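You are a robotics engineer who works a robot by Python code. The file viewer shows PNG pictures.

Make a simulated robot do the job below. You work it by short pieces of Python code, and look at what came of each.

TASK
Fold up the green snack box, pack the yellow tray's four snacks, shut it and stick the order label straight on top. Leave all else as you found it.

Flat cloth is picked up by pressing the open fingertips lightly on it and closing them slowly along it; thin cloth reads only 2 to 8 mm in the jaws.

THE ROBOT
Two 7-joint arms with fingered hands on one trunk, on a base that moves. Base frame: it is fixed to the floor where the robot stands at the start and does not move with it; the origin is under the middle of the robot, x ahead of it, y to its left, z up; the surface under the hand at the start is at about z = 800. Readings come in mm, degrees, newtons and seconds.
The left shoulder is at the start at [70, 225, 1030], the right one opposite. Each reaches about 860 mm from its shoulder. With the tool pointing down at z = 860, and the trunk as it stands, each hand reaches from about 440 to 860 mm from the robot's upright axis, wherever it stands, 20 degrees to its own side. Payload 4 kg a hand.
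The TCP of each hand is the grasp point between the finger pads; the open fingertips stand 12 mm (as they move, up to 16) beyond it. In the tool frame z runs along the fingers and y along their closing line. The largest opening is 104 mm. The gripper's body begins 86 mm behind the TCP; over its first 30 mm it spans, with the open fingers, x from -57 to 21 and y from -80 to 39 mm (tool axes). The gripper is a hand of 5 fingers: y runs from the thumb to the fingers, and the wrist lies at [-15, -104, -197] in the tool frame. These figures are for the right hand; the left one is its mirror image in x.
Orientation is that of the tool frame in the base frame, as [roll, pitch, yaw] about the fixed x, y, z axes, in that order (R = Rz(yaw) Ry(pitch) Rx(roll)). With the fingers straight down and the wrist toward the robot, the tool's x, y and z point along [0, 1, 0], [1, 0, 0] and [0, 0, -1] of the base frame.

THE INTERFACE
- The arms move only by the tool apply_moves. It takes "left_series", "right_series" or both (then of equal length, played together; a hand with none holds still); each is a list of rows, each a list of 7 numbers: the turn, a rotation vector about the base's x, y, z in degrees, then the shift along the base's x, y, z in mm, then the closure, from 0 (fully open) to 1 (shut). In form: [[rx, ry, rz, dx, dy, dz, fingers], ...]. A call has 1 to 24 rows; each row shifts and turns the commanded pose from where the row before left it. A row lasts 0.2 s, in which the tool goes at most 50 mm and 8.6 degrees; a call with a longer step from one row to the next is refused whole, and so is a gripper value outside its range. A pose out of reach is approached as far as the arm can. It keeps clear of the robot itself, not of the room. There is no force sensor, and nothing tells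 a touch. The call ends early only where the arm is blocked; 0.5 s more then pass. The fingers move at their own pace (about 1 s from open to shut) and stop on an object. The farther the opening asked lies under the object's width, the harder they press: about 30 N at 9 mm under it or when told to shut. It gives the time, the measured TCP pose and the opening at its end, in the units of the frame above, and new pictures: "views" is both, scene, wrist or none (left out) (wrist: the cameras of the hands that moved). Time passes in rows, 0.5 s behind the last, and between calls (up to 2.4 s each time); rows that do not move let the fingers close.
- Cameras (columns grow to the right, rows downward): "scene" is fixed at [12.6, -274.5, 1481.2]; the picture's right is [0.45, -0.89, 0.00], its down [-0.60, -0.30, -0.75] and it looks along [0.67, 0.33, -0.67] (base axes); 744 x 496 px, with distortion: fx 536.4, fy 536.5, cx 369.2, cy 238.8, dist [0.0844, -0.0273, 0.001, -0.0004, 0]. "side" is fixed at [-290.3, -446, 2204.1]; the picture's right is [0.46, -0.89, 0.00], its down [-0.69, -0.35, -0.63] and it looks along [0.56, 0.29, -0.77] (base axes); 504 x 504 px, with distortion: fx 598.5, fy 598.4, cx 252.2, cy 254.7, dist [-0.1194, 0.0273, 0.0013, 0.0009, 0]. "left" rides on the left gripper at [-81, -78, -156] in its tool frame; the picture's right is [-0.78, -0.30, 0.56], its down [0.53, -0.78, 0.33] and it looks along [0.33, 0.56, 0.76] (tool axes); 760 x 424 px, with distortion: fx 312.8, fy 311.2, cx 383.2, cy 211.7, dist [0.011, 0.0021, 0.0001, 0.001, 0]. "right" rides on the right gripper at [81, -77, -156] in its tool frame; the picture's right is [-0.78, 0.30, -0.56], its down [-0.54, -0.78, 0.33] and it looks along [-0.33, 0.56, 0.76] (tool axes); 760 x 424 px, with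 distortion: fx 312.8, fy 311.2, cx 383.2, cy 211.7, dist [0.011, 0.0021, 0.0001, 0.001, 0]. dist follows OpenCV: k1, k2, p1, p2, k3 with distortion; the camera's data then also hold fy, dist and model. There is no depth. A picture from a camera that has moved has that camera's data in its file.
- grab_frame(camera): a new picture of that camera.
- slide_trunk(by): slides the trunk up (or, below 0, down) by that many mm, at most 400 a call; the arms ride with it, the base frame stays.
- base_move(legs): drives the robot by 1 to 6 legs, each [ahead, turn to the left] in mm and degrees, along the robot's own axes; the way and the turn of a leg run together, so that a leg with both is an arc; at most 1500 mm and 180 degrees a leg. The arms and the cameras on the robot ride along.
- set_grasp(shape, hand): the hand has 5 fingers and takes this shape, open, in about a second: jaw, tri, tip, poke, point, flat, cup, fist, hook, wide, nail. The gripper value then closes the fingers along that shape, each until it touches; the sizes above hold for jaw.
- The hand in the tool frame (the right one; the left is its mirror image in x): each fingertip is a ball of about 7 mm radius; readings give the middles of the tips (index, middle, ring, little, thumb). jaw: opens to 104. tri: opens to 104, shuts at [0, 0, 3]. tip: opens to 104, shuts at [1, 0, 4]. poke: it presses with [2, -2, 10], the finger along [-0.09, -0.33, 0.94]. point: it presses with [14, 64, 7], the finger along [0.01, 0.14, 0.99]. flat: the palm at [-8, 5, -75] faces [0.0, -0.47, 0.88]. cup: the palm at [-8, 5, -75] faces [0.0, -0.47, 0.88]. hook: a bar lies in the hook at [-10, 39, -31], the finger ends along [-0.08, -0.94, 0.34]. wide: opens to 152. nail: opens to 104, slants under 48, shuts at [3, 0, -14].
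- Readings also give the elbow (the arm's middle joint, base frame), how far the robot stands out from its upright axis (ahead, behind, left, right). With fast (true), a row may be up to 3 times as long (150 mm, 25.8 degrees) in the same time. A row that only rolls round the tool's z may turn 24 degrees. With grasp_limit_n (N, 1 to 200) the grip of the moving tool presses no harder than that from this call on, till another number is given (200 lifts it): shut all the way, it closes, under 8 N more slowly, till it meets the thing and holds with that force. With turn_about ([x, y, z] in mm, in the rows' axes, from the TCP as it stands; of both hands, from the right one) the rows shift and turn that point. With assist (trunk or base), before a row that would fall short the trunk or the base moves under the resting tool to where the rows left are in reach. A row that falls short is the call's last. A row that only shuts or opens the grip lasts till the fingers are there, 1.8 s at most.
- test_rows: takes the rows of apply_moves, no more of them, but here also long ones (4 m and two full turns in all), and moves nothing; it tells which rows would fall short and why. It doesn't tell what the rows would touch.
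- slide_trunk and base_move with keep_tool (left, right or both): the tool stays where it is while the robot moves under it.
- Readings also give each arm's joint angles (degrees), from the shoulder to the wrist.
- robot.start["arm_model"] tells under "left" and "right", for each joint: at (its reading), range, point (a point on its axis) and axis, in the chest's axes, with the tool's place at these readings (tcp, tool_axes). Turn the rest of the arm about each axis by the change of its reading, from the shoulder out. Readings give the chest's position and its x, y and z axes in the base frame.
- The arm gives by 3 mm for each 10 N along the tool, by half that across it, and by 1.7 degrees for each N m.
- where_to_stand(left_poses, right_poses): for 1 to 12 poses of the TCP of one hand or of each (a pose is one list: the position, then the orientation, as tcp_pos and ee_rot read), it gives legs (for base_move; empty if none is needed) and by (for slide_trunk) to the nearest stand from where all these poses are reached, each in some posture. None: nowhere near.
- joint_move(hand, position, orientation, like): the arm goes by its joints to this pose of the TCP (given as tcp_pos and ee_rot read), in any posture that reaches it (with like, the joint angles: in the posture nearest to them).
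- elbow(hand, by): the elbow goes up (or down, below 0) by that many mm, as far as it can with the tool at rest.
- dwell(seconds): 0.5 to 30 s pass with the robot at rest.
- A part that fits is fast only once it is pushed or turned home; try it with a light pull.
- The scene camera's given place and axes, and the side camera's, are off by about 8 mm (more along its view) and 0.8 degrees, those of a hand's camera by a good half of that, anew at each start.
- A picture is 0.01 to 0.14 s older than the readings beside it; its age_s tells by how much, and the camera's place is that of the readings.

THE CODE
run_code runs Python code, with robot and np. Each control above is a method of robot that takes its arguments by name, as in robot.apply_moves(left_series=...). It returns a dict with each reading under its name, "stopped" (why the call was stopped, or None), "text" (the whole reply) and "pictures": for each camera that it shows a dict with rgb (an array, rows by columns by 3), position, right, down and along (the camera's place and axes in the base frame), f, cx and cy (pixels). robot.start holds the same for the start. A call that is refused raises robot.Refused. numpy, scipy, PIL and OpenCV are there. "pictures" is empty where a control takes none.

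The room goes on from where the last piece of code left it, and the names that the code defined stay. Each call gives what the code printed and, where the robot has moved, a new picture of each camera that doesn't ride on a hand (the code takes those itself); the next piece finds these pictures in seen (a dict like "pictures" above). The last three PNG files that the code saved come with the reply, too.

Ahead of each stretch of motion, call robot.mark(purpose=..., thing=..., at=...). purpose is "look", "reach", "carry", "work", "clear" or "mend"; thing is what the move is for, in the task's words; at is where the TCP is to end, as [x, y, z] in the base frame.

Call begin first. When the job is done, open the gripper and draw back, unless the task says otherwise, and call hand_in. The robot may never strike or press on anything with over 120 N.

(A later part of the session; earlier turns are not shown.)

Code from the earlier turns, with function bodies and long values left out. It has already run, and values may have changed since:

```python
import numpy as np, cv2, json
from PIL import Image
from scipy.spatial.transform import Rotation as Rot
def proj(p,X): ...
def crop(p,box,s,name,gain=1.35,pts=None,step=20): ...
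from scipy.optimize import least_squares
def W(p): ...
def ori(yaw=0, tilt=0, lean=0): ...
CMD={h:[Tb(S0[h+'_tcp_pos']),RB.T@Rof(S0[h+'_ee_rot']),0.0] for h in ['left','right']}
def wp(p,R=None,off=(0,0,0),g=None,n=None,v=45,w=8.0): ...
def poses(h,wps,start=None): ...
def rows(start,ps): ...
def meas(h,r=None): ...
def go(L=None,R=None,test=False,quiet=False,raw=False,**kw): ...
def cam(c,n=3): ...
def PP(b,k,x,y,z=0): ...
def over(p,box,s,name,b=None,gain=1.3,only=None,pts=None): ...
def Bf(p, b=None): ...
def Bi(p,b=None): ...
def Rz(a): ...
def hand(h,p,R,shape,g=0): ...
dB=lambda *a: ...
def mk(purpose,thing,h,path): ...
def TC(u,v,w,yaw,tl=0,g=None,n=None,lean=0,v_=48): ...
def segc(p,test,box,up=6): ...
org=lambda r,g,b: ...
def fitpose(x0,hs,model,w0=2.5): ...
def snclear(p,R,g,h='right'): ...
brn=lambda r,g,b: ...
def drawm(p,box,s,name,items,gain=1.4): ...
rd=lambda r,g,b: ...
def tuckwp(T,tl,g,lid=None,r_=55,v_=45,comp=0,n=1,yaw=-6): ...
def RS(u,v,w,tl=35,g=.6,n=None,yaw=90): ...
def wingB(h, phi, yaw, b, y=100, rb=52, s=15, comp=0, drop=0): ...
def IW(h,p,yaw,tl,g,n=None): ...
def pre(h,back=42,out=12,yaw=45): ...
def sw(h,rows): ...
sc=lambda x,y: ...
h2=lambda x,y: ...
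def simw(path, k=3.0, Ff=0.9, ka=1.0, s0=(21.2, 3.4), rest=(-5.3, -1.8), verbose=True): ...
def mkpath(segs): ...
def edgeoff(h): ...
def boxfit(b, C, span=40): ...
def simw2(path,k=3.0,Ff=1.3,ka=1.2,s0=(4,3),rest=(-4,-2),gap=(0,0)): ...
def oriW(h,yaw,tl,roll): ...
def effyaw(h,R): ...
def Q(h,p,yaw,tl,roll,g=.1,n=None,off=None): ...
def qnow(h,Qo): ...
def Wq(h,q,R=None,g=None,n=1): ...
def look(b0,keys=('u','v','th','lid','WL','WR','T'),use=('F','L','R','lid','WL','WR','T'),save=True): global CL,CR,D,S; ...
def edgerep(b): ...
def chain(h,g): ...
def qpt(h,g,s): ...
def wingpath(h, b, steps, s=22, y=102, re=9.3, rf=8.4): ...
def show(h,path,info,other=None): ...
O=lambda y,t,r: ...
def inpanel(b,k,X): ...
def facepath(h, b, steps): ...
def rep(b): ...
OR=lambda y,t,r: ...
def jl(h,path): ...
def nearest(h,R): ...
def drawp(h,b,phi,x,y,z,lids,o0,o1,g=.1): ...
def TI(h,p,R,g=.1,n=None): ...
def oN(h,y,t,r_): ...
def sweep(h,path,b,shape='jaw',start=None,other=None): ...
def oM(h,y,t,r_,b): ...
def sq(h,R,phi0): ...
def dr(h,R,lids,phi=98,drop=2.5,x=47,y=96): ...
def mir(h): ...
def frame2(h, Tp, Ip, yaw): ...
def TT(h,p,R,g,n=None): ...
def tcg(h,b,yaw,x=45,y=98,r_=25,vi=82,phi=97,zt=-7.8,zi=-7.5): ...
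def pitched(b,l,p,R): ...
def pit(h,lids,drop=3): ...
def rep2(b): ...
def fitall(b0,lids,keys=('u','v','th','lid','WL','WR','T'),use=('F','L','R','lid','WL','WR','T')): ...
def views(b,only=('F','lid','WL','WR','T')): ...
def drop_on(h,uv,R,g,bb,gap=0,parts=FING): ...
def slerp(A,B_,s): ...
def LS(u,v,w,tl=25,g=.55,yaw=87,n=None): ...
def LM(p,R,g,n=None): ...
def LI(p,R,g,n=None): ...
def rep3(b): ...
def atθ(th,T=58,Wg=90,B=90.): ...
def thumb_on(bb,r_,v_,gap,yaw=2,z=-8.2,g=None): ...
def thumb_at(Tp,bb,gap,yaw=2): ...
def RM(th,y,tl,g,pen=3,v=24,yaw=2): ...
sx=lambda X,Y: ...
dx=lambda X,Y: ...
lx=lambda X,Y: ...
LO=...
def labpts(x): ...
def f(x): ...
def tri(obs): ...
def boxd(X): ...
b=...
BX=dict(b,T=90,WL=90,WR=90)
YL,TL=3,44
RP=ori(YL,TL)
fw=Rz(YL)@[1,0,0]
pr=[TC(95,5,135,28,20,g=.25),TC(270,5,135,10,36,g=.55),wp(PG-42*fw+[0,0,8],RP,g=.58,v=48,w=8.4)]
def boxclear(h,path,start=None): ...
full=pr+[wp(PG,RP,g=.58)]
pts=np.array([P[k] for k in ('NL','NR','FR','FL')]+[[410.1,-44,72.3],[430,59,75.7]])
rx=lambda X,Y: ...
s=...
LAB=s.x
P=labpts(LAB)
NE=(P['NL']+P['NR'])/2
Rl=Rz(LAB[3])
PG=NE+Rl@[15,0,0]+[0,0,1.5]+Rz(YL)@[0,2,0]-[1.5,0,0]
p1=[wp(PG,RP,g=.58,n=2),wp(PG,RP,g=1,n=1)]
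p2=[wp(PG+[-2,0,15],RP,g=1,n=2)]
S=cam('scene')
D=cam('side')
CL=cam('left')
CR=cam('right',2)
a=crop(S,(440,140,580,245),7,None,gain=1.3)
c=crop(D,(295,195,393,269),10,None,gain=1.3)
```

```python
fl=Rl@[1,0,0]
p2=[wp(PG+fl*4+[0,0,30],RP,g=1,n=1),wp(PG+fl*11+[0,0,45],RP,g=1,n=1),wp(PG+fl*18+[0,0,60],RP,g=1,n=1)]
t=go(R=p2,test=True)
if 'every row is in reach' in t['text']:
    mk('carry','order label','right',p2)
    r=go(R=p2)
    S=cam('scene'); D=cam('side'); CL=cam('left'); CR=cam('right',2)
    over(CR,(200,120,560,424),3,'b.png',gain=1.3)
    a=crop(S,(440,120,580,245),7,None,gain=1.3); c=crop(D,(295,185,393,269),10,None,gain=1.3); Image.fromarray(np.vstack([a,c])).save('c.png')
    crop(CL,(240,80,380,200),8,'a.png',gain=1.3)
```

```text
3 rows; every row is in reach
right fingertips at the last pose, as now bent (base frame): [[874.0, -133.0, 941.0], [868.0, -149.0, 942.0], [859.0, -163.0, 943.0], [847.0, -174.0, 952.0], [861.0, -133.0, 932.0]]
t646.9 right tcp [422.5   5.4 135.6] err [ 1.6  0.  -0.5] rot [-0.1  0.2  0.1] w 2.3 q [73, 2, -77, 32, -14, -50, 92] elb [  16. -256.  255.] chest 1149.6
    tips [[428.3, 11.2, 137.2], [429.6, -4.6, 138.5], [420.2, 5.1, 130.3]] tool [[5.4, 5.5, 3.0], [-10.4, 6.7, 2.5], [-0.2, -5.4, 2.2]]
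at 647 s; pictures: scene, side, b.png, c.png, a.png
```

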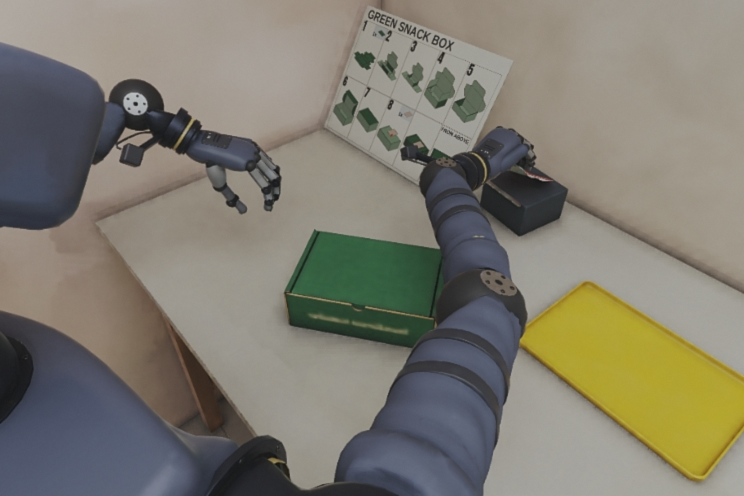

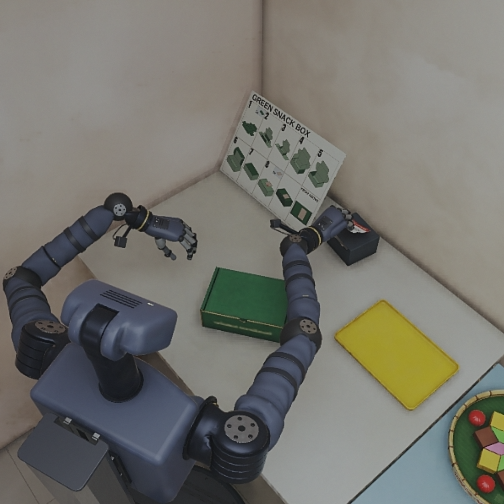

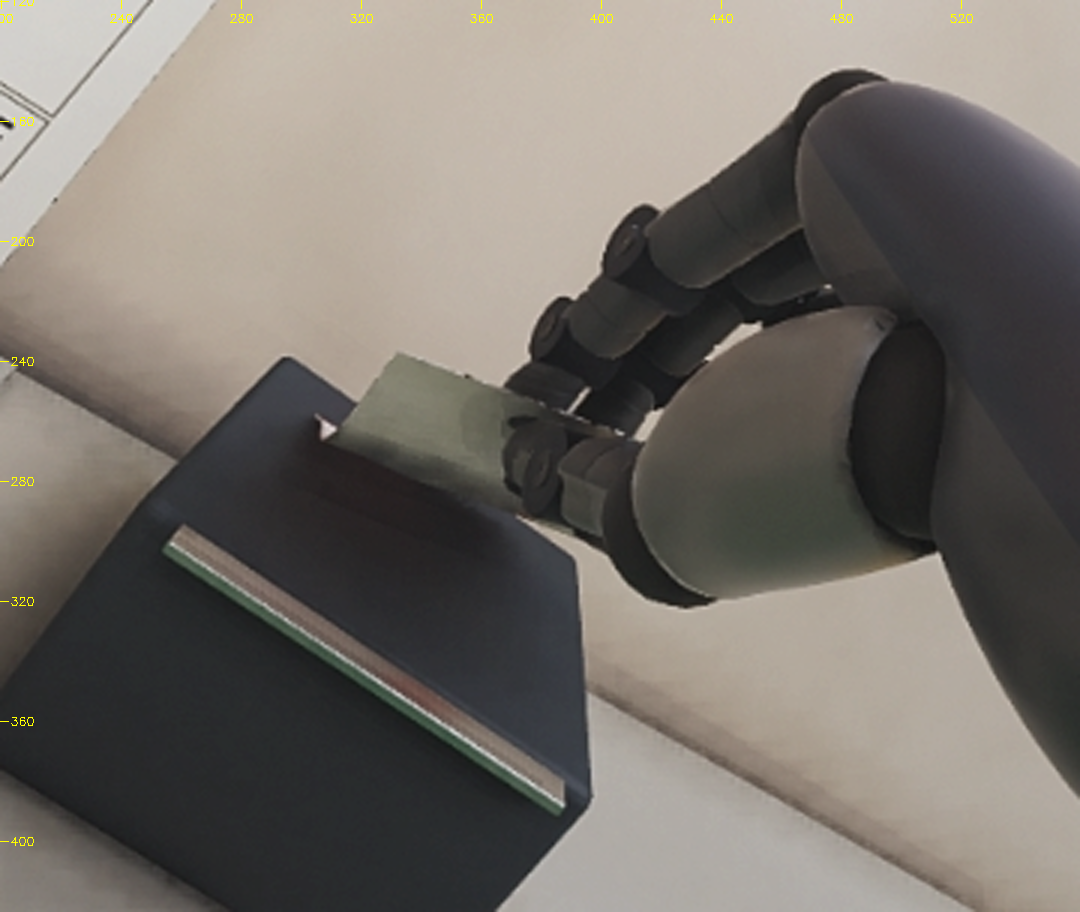

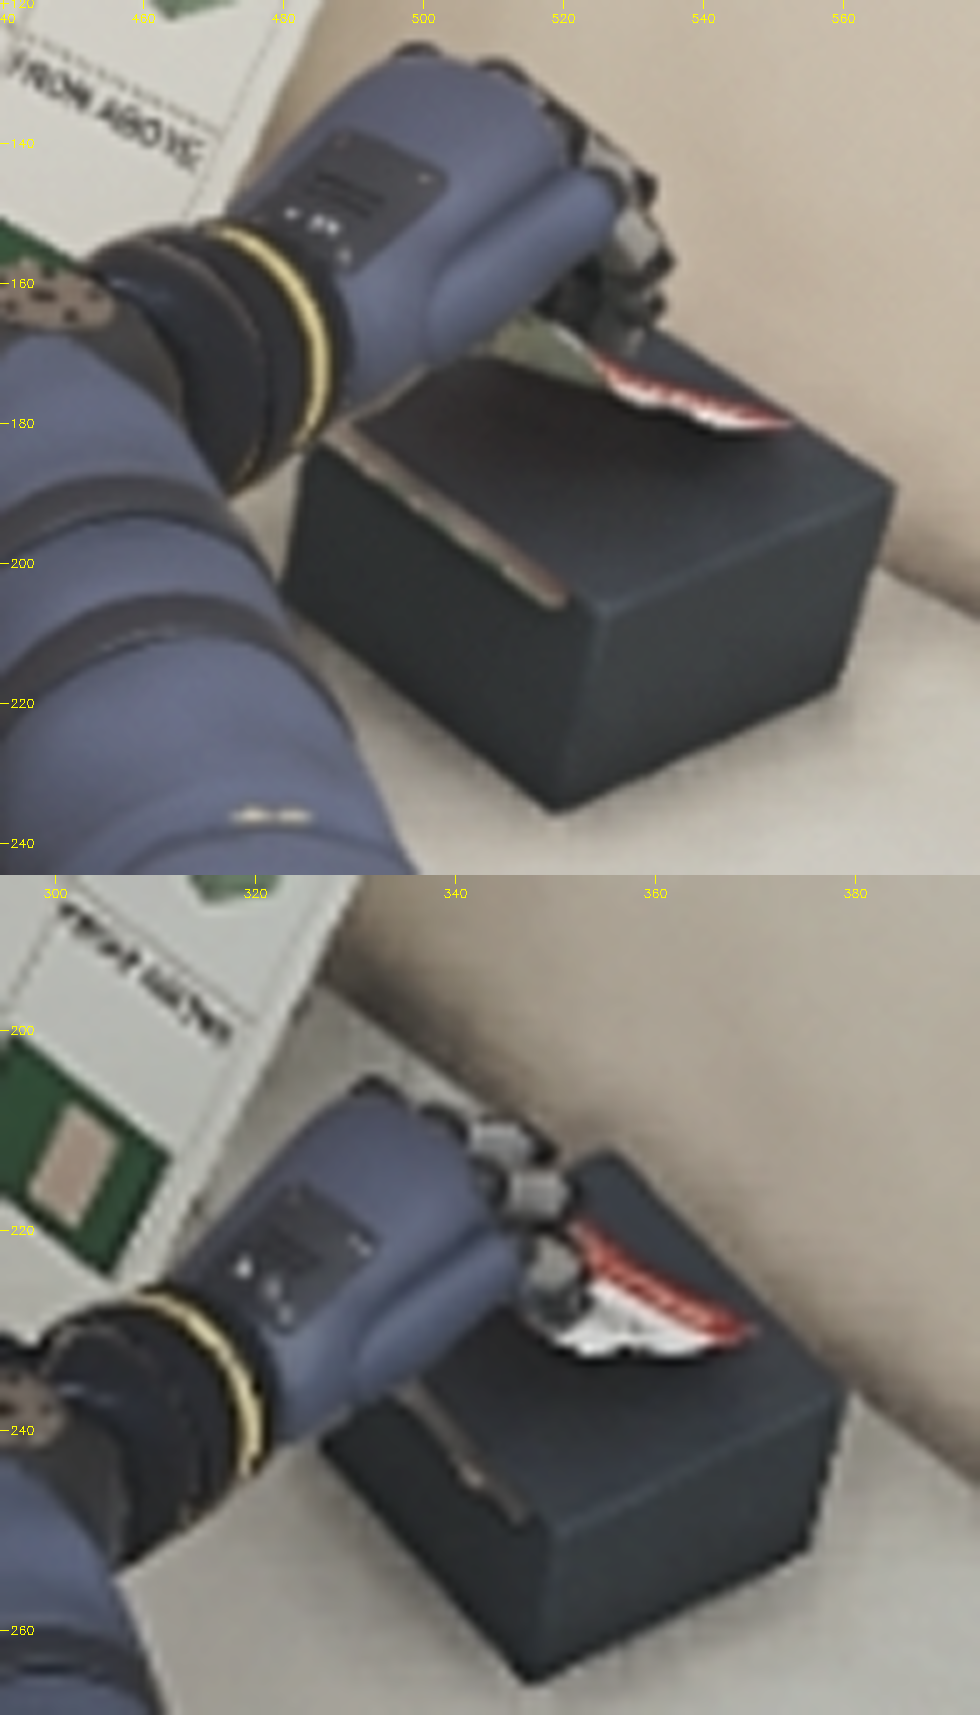

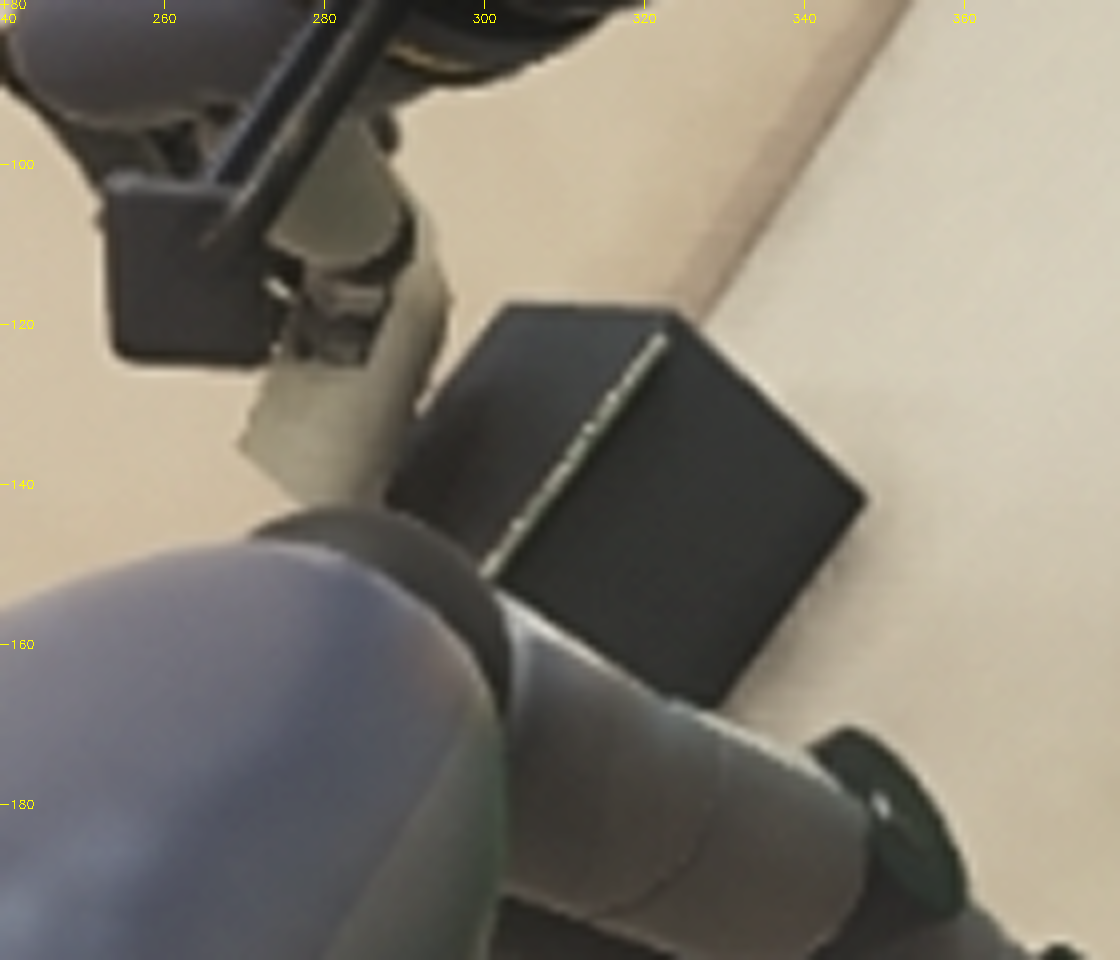

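```python
RH=Rz(BX['th']-LAB[3])@RP
pc=CMD['right'][0]
pr=[wp(pc+[-14,0,26],RP,g=1,n=1),wp(Bf((-30,-17,172)),RH,g=1,v=42,w=8.4)]
boxclear('right',pr); jl('right',pr)
t=go(R=pr,test=True)
if 'every row is in reach' in t['text']:
    mk('carry','order label','right',pr)
    r=go(R=pr)
    S=cam('scene',4); D=cam('side',4); CL=cam('left',4); CR=cam('right',4)
    over(CR,(160,120,560,424),3,'b.png',gain=1.3,b=BX,only=['lid'])
    a=crop(S,(310,170,460,300),7,None,gain=1.3); c=crop(D,(205,235,310,330),10,None,gain=1.3); Image.fromarray(np.vstack([a,c])).save('c.png')
    over(CL,(320,0,580,240),4.5,'a.png',gain=1.3,b=BX,only=['lid'])
```

```text
[407.   5. 162.] 1.0 box wrist 102 table 145 other 174
[369.   2. 163.] 1.0 box flange 101 table 146 other 146
[332.  -2. 164.] 1.0 box thenar 97 table 148 other 129
[294.  -5. 165.] 1.0 box thenar 82 table 149 other 126
[257.  -9. 167.] 1.0 box thumb 72 table 150 other 134
[219. -12. 168.] 1.0 box thumb 69 table 151 other 148
[182. -16. 169.] 1.0 box thumb 70 table 152 other 169
[144. -19. 170.] 1.0 box thumb 72 table 153 other 186
[107. -23. 171.] 1.0 box thumb 73 table 154 other 174
[ 69. -26. 172.] 1.0 box thumb 74 table 155 other 166
right [ 73   5 -76  43 -12 -57  89] 0.1 0.0
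right [ 71  14 -76  61 -11 -61  86] 0.0 0.0
right [ 69  20 -76  75 -11 -64  85] 0.0 0.0
right [ 67  24 -77  86 -10 -65  84] 0.0 0.0
right [ 66  29 -77  95 -10 -65  83] 0.0 0.0
right [ 65  32 -78 104 -10 -65  83] 0.0 0.0
right [ 64  35 -79 111 -10 -65  82] 0.0 0.0
right [ 63  38 -80 118 -10 -64  82] 0.0 0.0
right [ 62  40 -81 124 -11 -63  81] 0.0 0.0
right [ 61  42 -82 129 -11 -62  80] 0.0 0.0
10 rows; every row is in reach
right fingertips at the last pose, as now bent (base frame): [[532.0, -18.0, 975.0], [540.0, -32.0, 976.0], [545.0, -48.0, 979.0], [542.0, -66.0, 986.0], [527.0, -26.0, 969.0]]
t649.4 right tcp [ 71.8 -29.4 172.8] err [ 2.3 -3.1  0.8] rot [ 0.2 -0.2 -0.1] w 3.3 q [63, 43, -85, 130, -12, -62, 83] elb [  21. -497.  237.] chest 1151.4
    tips [[71.8, -21.3, 174.5], [83.9, -32.1, 176.5], [69.3, -31.9, 166.8]] tool [[5.4, 5.5, 3.0], [-10.8, 7.0, 1.7], [0.1, -6.7, 1.9]]
at 649 s; pictures: scene, side, b.png, c.png, a.png
```

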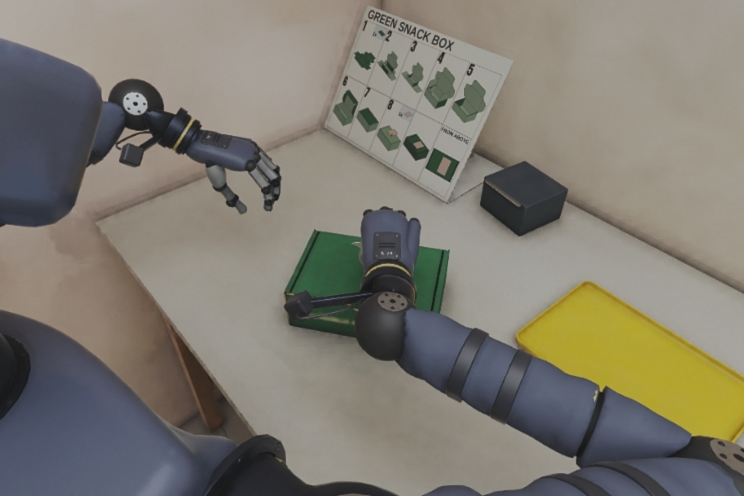

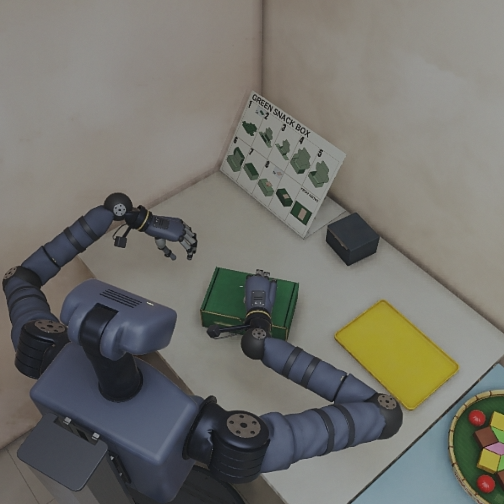

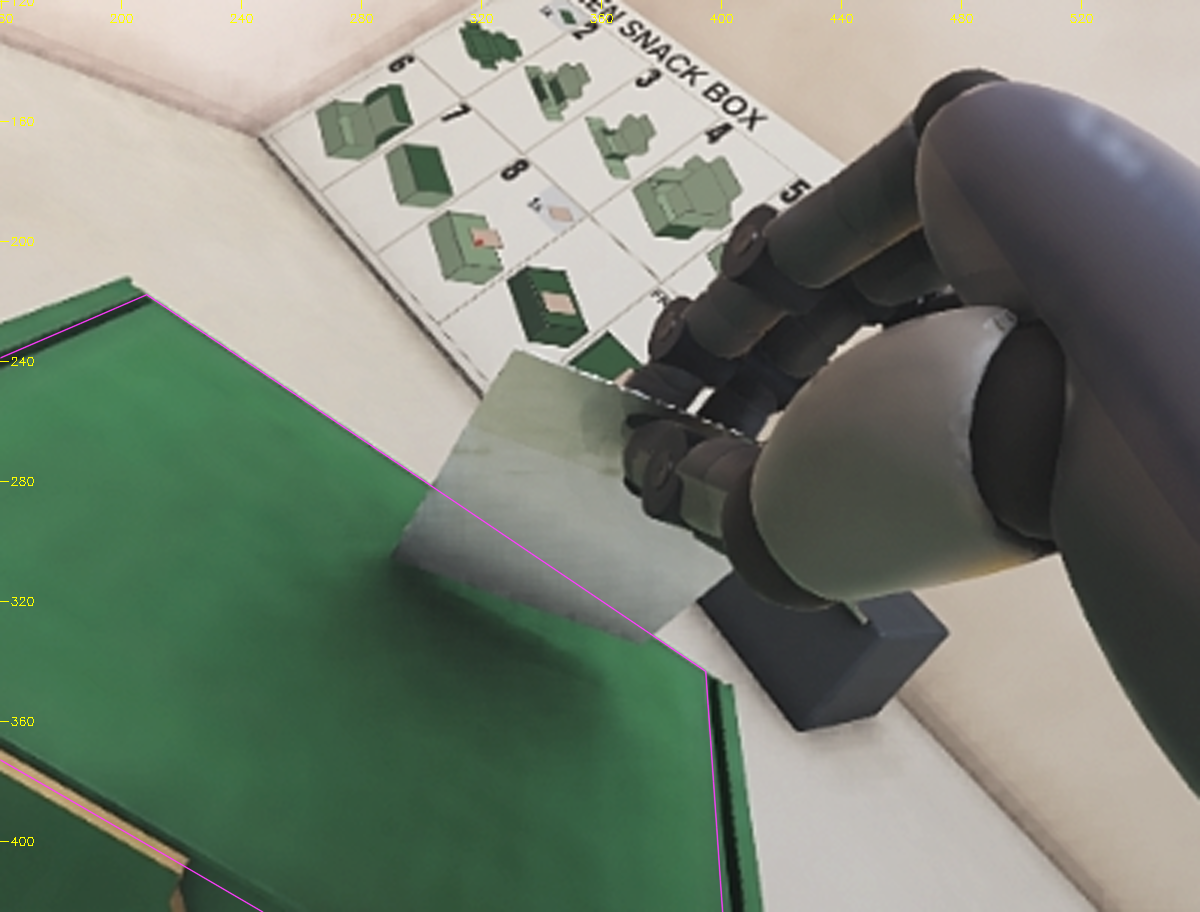

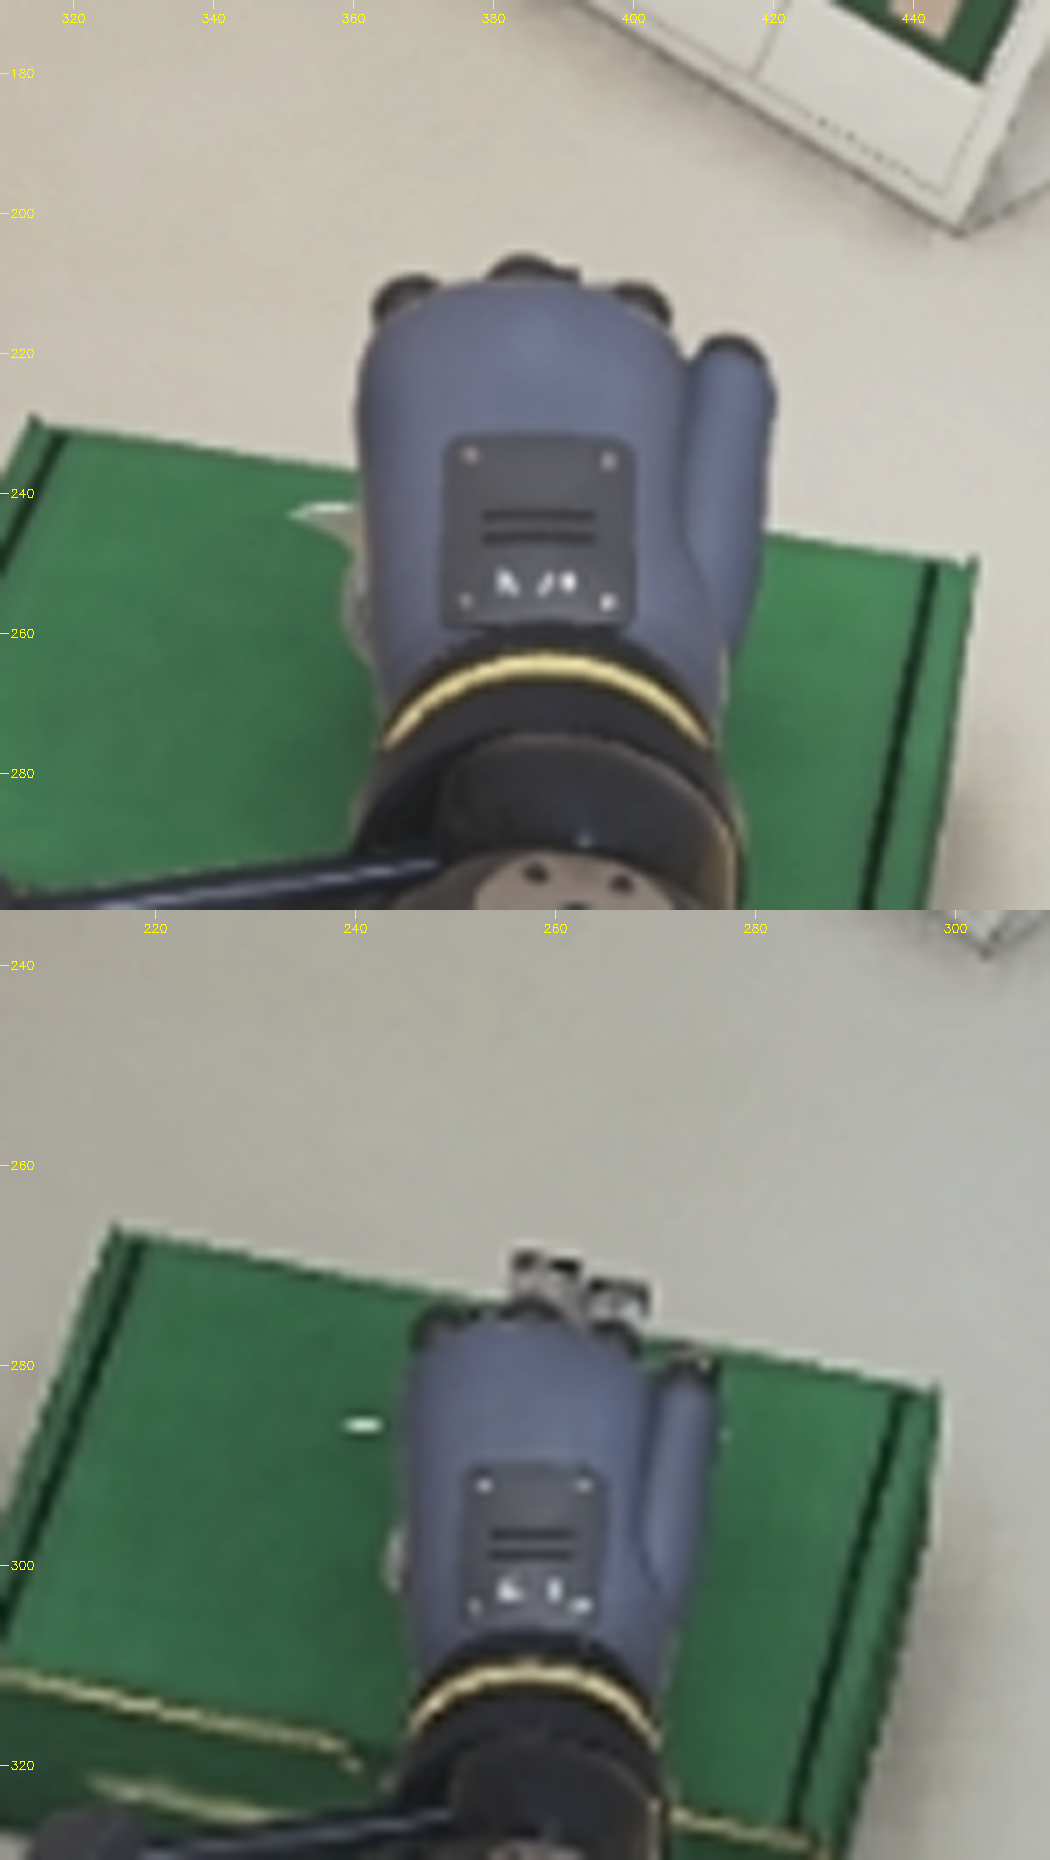

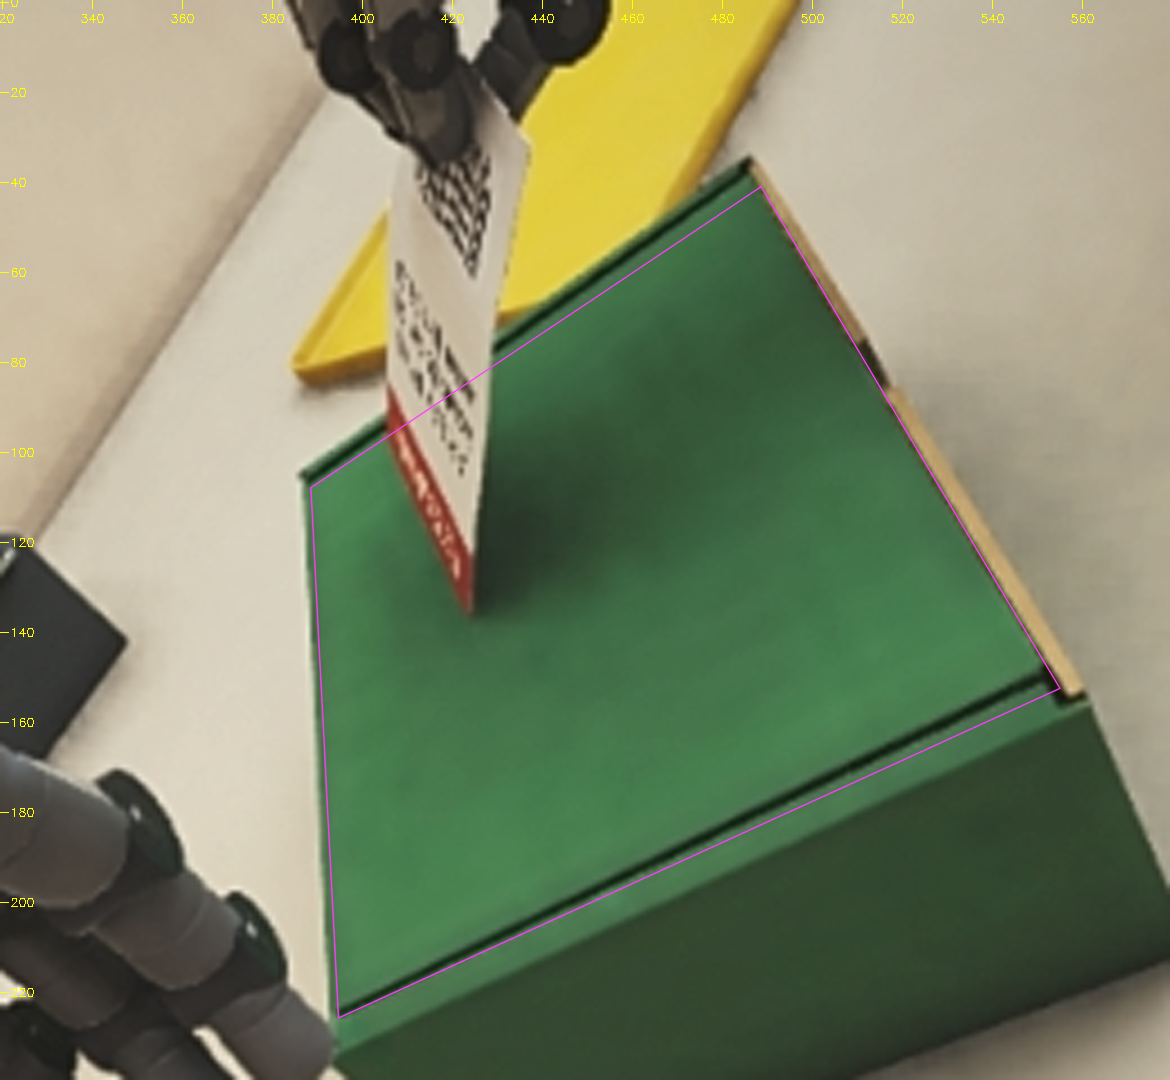

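```python
lx=lambda X,Y:np.array([320+X/4.5-.5,Y/4.5-.5]); rx=lambda X,Y:np.array([160+X/3-.5,120+Y/3-.5])
def tri(obs,x0=(80,0,130)):
    s=least_squares(lambda p:np.concatenate([proj(c,W(p))-uv for c,uv in obs]),x0); return s.x,np.abs(s.fun).max().round(1)
OB={'NL':[(CL,lx(530,145)),(CR,rx(513,350)),(S,np.array([350.9,242.9])),(D,np.array([239.2,285.9]))],'FL':[(CL,lx(472,615)),(CR,rx(391,557))],'FR':[(CL,lx(387,408)),(CR,rx(645,643))]}
LC_={}
for k in OB: p,e=tri(OB[k]); LC_[k]=p; print(k,Bi(p).round(1),e)
print('tcp',Bi(meas('right')[0]).round(1)); print('len',np.linalg.norm(LC_['NL']-LC_['FL']).round(1),'wid',np.linalg.norm(LC_['FR']-LC_['FL']).round(1))
for nm,c,uv in (('lid BL',CL,lx(338,1012)),('lid BL',CR,rx(147,294))): print(nm,proj(c,W(PP(BX,'lid',0,108))).round(1),uv.round(1))
crop(CL,(395,70,455,150),12,'a.png',gain=1.6); crop(CR,(270,270,400,370),9,'b.png',gain=1.8)
```

```text
NL [-39.6  15.1 170.3] 1.5
FL [27.3  3.7 81.2] 0.5
FR [ 30.1 -68.4 101.7] 2.7
tcp [-30.  -20.9 172.8]
len 112.0 wid 75.1
lid BL [394.7 225.7] [394.6 224.4]
lid BL [208.4 217.7] [208.5 217.5]
at 649 s; pictures: a.png, b.png
```

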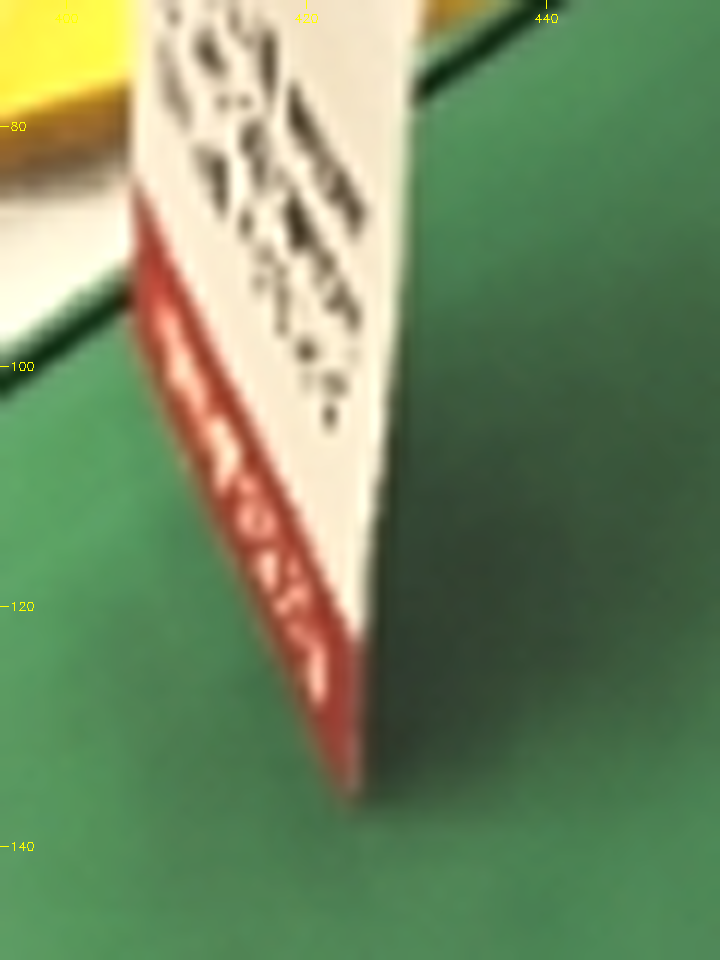

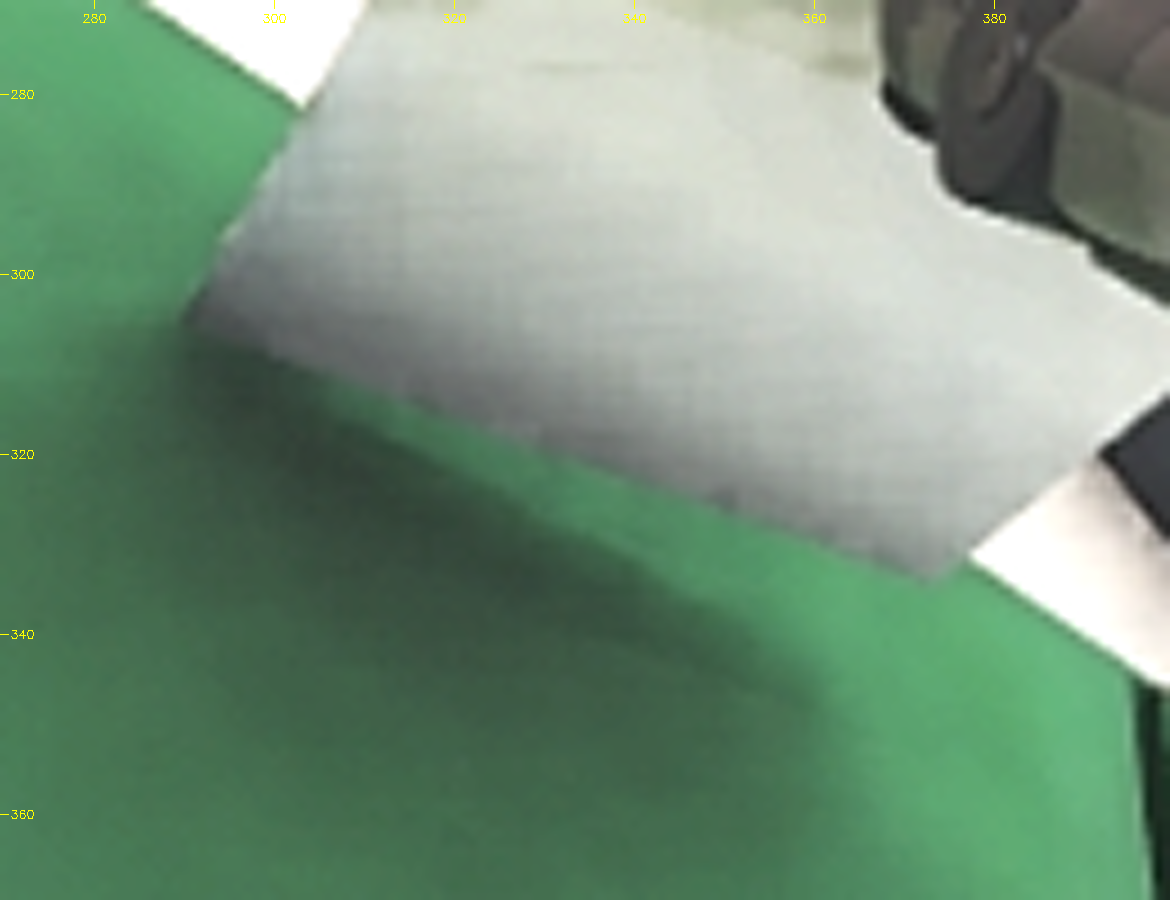

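```python
OB['FR']=[(CL,np.array([405.3,97.8])),(CR,np.array([270+935/9-.5,270+581/9-.5]))]; OB['FL']=[(CL,np.array([395+355/12-.5,70+803/12-.5])),(CR,np.array([270+180/9-.5,270+325/9-.5]))]
for k in OB: p,e=tri(OB[k]); LC_[k]=p; print(k,Bi(p).round(1),e)
def labframe(L):
    a=L['FL']-L['NL']; a/=np.linalg.norm(a); c=L['FL']-L['FR']; c/=np.linalg.norm(c); print('angle',np.degrees(np.arccos(a@c)).round(1))
    return a,c
a,c=labframe(LC_); pit_=np.radians(34)
Rt=Rot.align_vectors([dB(np.cos(pit_),0,-np.sin(pit_)),dB(0,1,0)],[a,c])[0].as_matrix()
print('turn',(Rz(-BX['th'])@Rot.from_matrix(Rt).as_rotvec(degrees=True)).round(1))
pm,Rm_=meas('right'); RH2=Rt@CMD['right'][1]; print(nearest('right',RH2))
rel={k:Rt@(LC_[k]-pm) for k in LC_}; fm=(rel['FL']+rel['FR'])/2; print({k:(Rz(-BX['th'])@v).round(1) for k,v in rel.items()})
tcpH=Bf((54,-19,79.5+22))-fm; print(Bi(tcpH).round(1))
pr=[wp(CMD['right'][0]+[0,0,4],slerp(CMD['right'][1],RH2,.35),g=1,n=1),wp(tcpH,RH2,g=1,n=2)]
boxclear('right',pr); print(np.round(rows(CMD['right'],poses('right',pr)),1))
low=wp(Bf((-46,-19,97)),RH2,g=1); boxclear('right',pr+[low]); jl('right',pr+[low]); go(R=pr+[low],test=True);
```

```text
NL [-39.6  15.1 170.3] 1.5
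FL [27.6  3.6 80.7] 0.8
FR [ 37.4 -70.2  95.8] 0.7
angle 91.0
turn [ 13.  -19.7  -5. ]
[ 6.4 65.6 -9.7]
{'NL': array([-6.6, 36.6,  3.1]), 'FL': array([ 86.8,  35.7, -59.9]), 'FR': array([ 87.4, -40.3, -60.3])}
[-33.1 -16.7 161.6]
[ 69. -26. 176.] 1.0 box thumb 74 table 155 other 167
[ 68. -27. 169.] 1.0 box thumb 63 table 133 other 168
[ 67. -28. 162.] 1.0 box thenar 53 table 97 other 169
[[ 6.  -5.7 -1.7  0.   0.   4.   1. ]
 [ 5.5 -5.3 -1.6 -1.5 -0.2 -7.2  1. ]
 [ 5.5 -5.3 -1.6 -1.5 -0.2 -7.2  1. ]]
[ 69. -26. 176.] 1.0 box thumb 74 table 155 other 167
[ 68. -27. 169.] 1.0 box thumb 63 table 133 other 168
[ 67. -28. 162.] 1.0 box thenar 53 table 97 other 169
[ 62. -33. 129.] 1.0 box thumb 21 table 65 other 175
[ 58. -37.  97.] 1.0 box thumb -11 table 33 other 187
right [ 57  42 -84 129 -26 -62  90] 0.0 0.0
right [ 51  41 -83 126 -41 -62  98] 0.0 0.0
right [ 45  39 -83 122 -55 -63 107] 0.0 0.0
right [ 42  39 -85 119 -61 -63 111] 0.0 0.0
right [ 39  39 -86 115 -67 -63 116] 0.0 0.0
5 rows; every row is in reach
right fingertips at the last pose, as now bent (base frame): [[517.0, -24.0, 903.0], [523.0, -40.0, 902.0], [527.0, -56.0, 901.0], [521.0, -74.0, 900.0], [513.0, -30.0, 892.0]]
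at 649 s; pictures: scene, side
```

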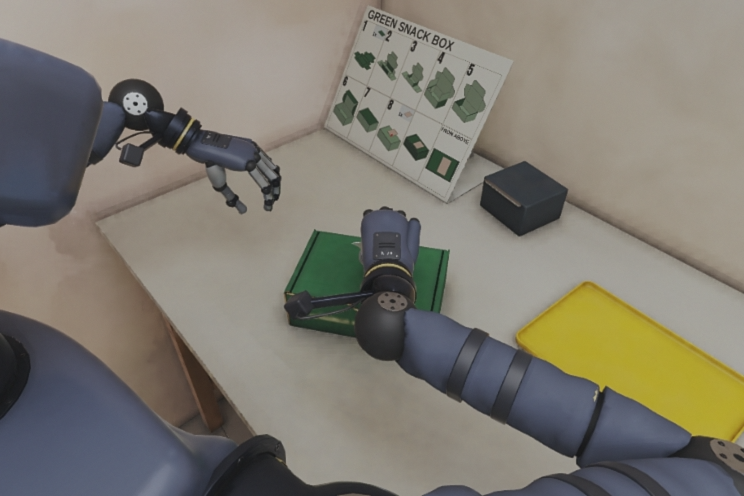

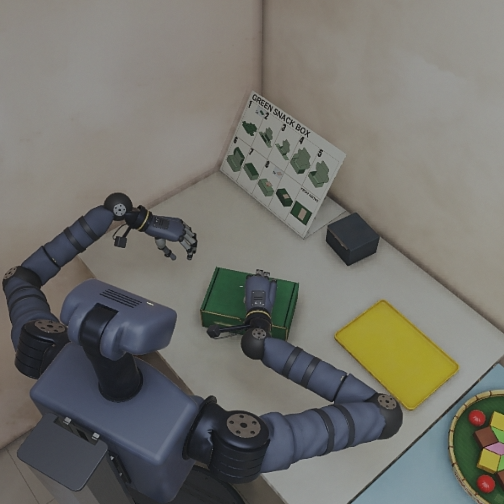

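```python
mk('carry','order label','right',pr)
r=go(R=pr)
S=cam('scene',4); D=cam('side',4); CL=cam('left',4); CR=cam('right',4)
pm,Rm_=meas('right'); pred=np.array([pm+rel[k] for k in rel])
over(CR,(220,190,480,380),4.5,'b.png',gain=1.4,b=BX,only=['lid'],pts=pred)
a=over(S,(320,190,440,290),8,None,gain=1.3,pts=pred); c=over(D,(220,250,300,320),12,None,gain=1.3,pts=pred); Image.fromarray(np.vstack([a,c])).save('c.png')
over(CL,(350,0,510,150),7,'a.png',gain=1.3,b=BX,only=['lid'],pts=pred)
```

```text
t650.3 right tcp [ 67.9 -28.5 163. ] err [ 1.1 -0.6  1.4] rot [ 0.1 -0.   0.1] w 3.3 q [45, 40, -83, 123, -56, -63, 107] elb [ -20. -498.  164.] chest 1149.5
    tips [[68.1, -21.6, 167.6], [79.2, -33.6, 166.8], [66.3, -28.3, 156.2]] tool [[5.4, 5.5, 3.0], [-10.8, 7.0, 1.7], [0.1, -6.7, 1.9]]
at 650 s; pictures: scene, side, b.png, c.png, a.png
```

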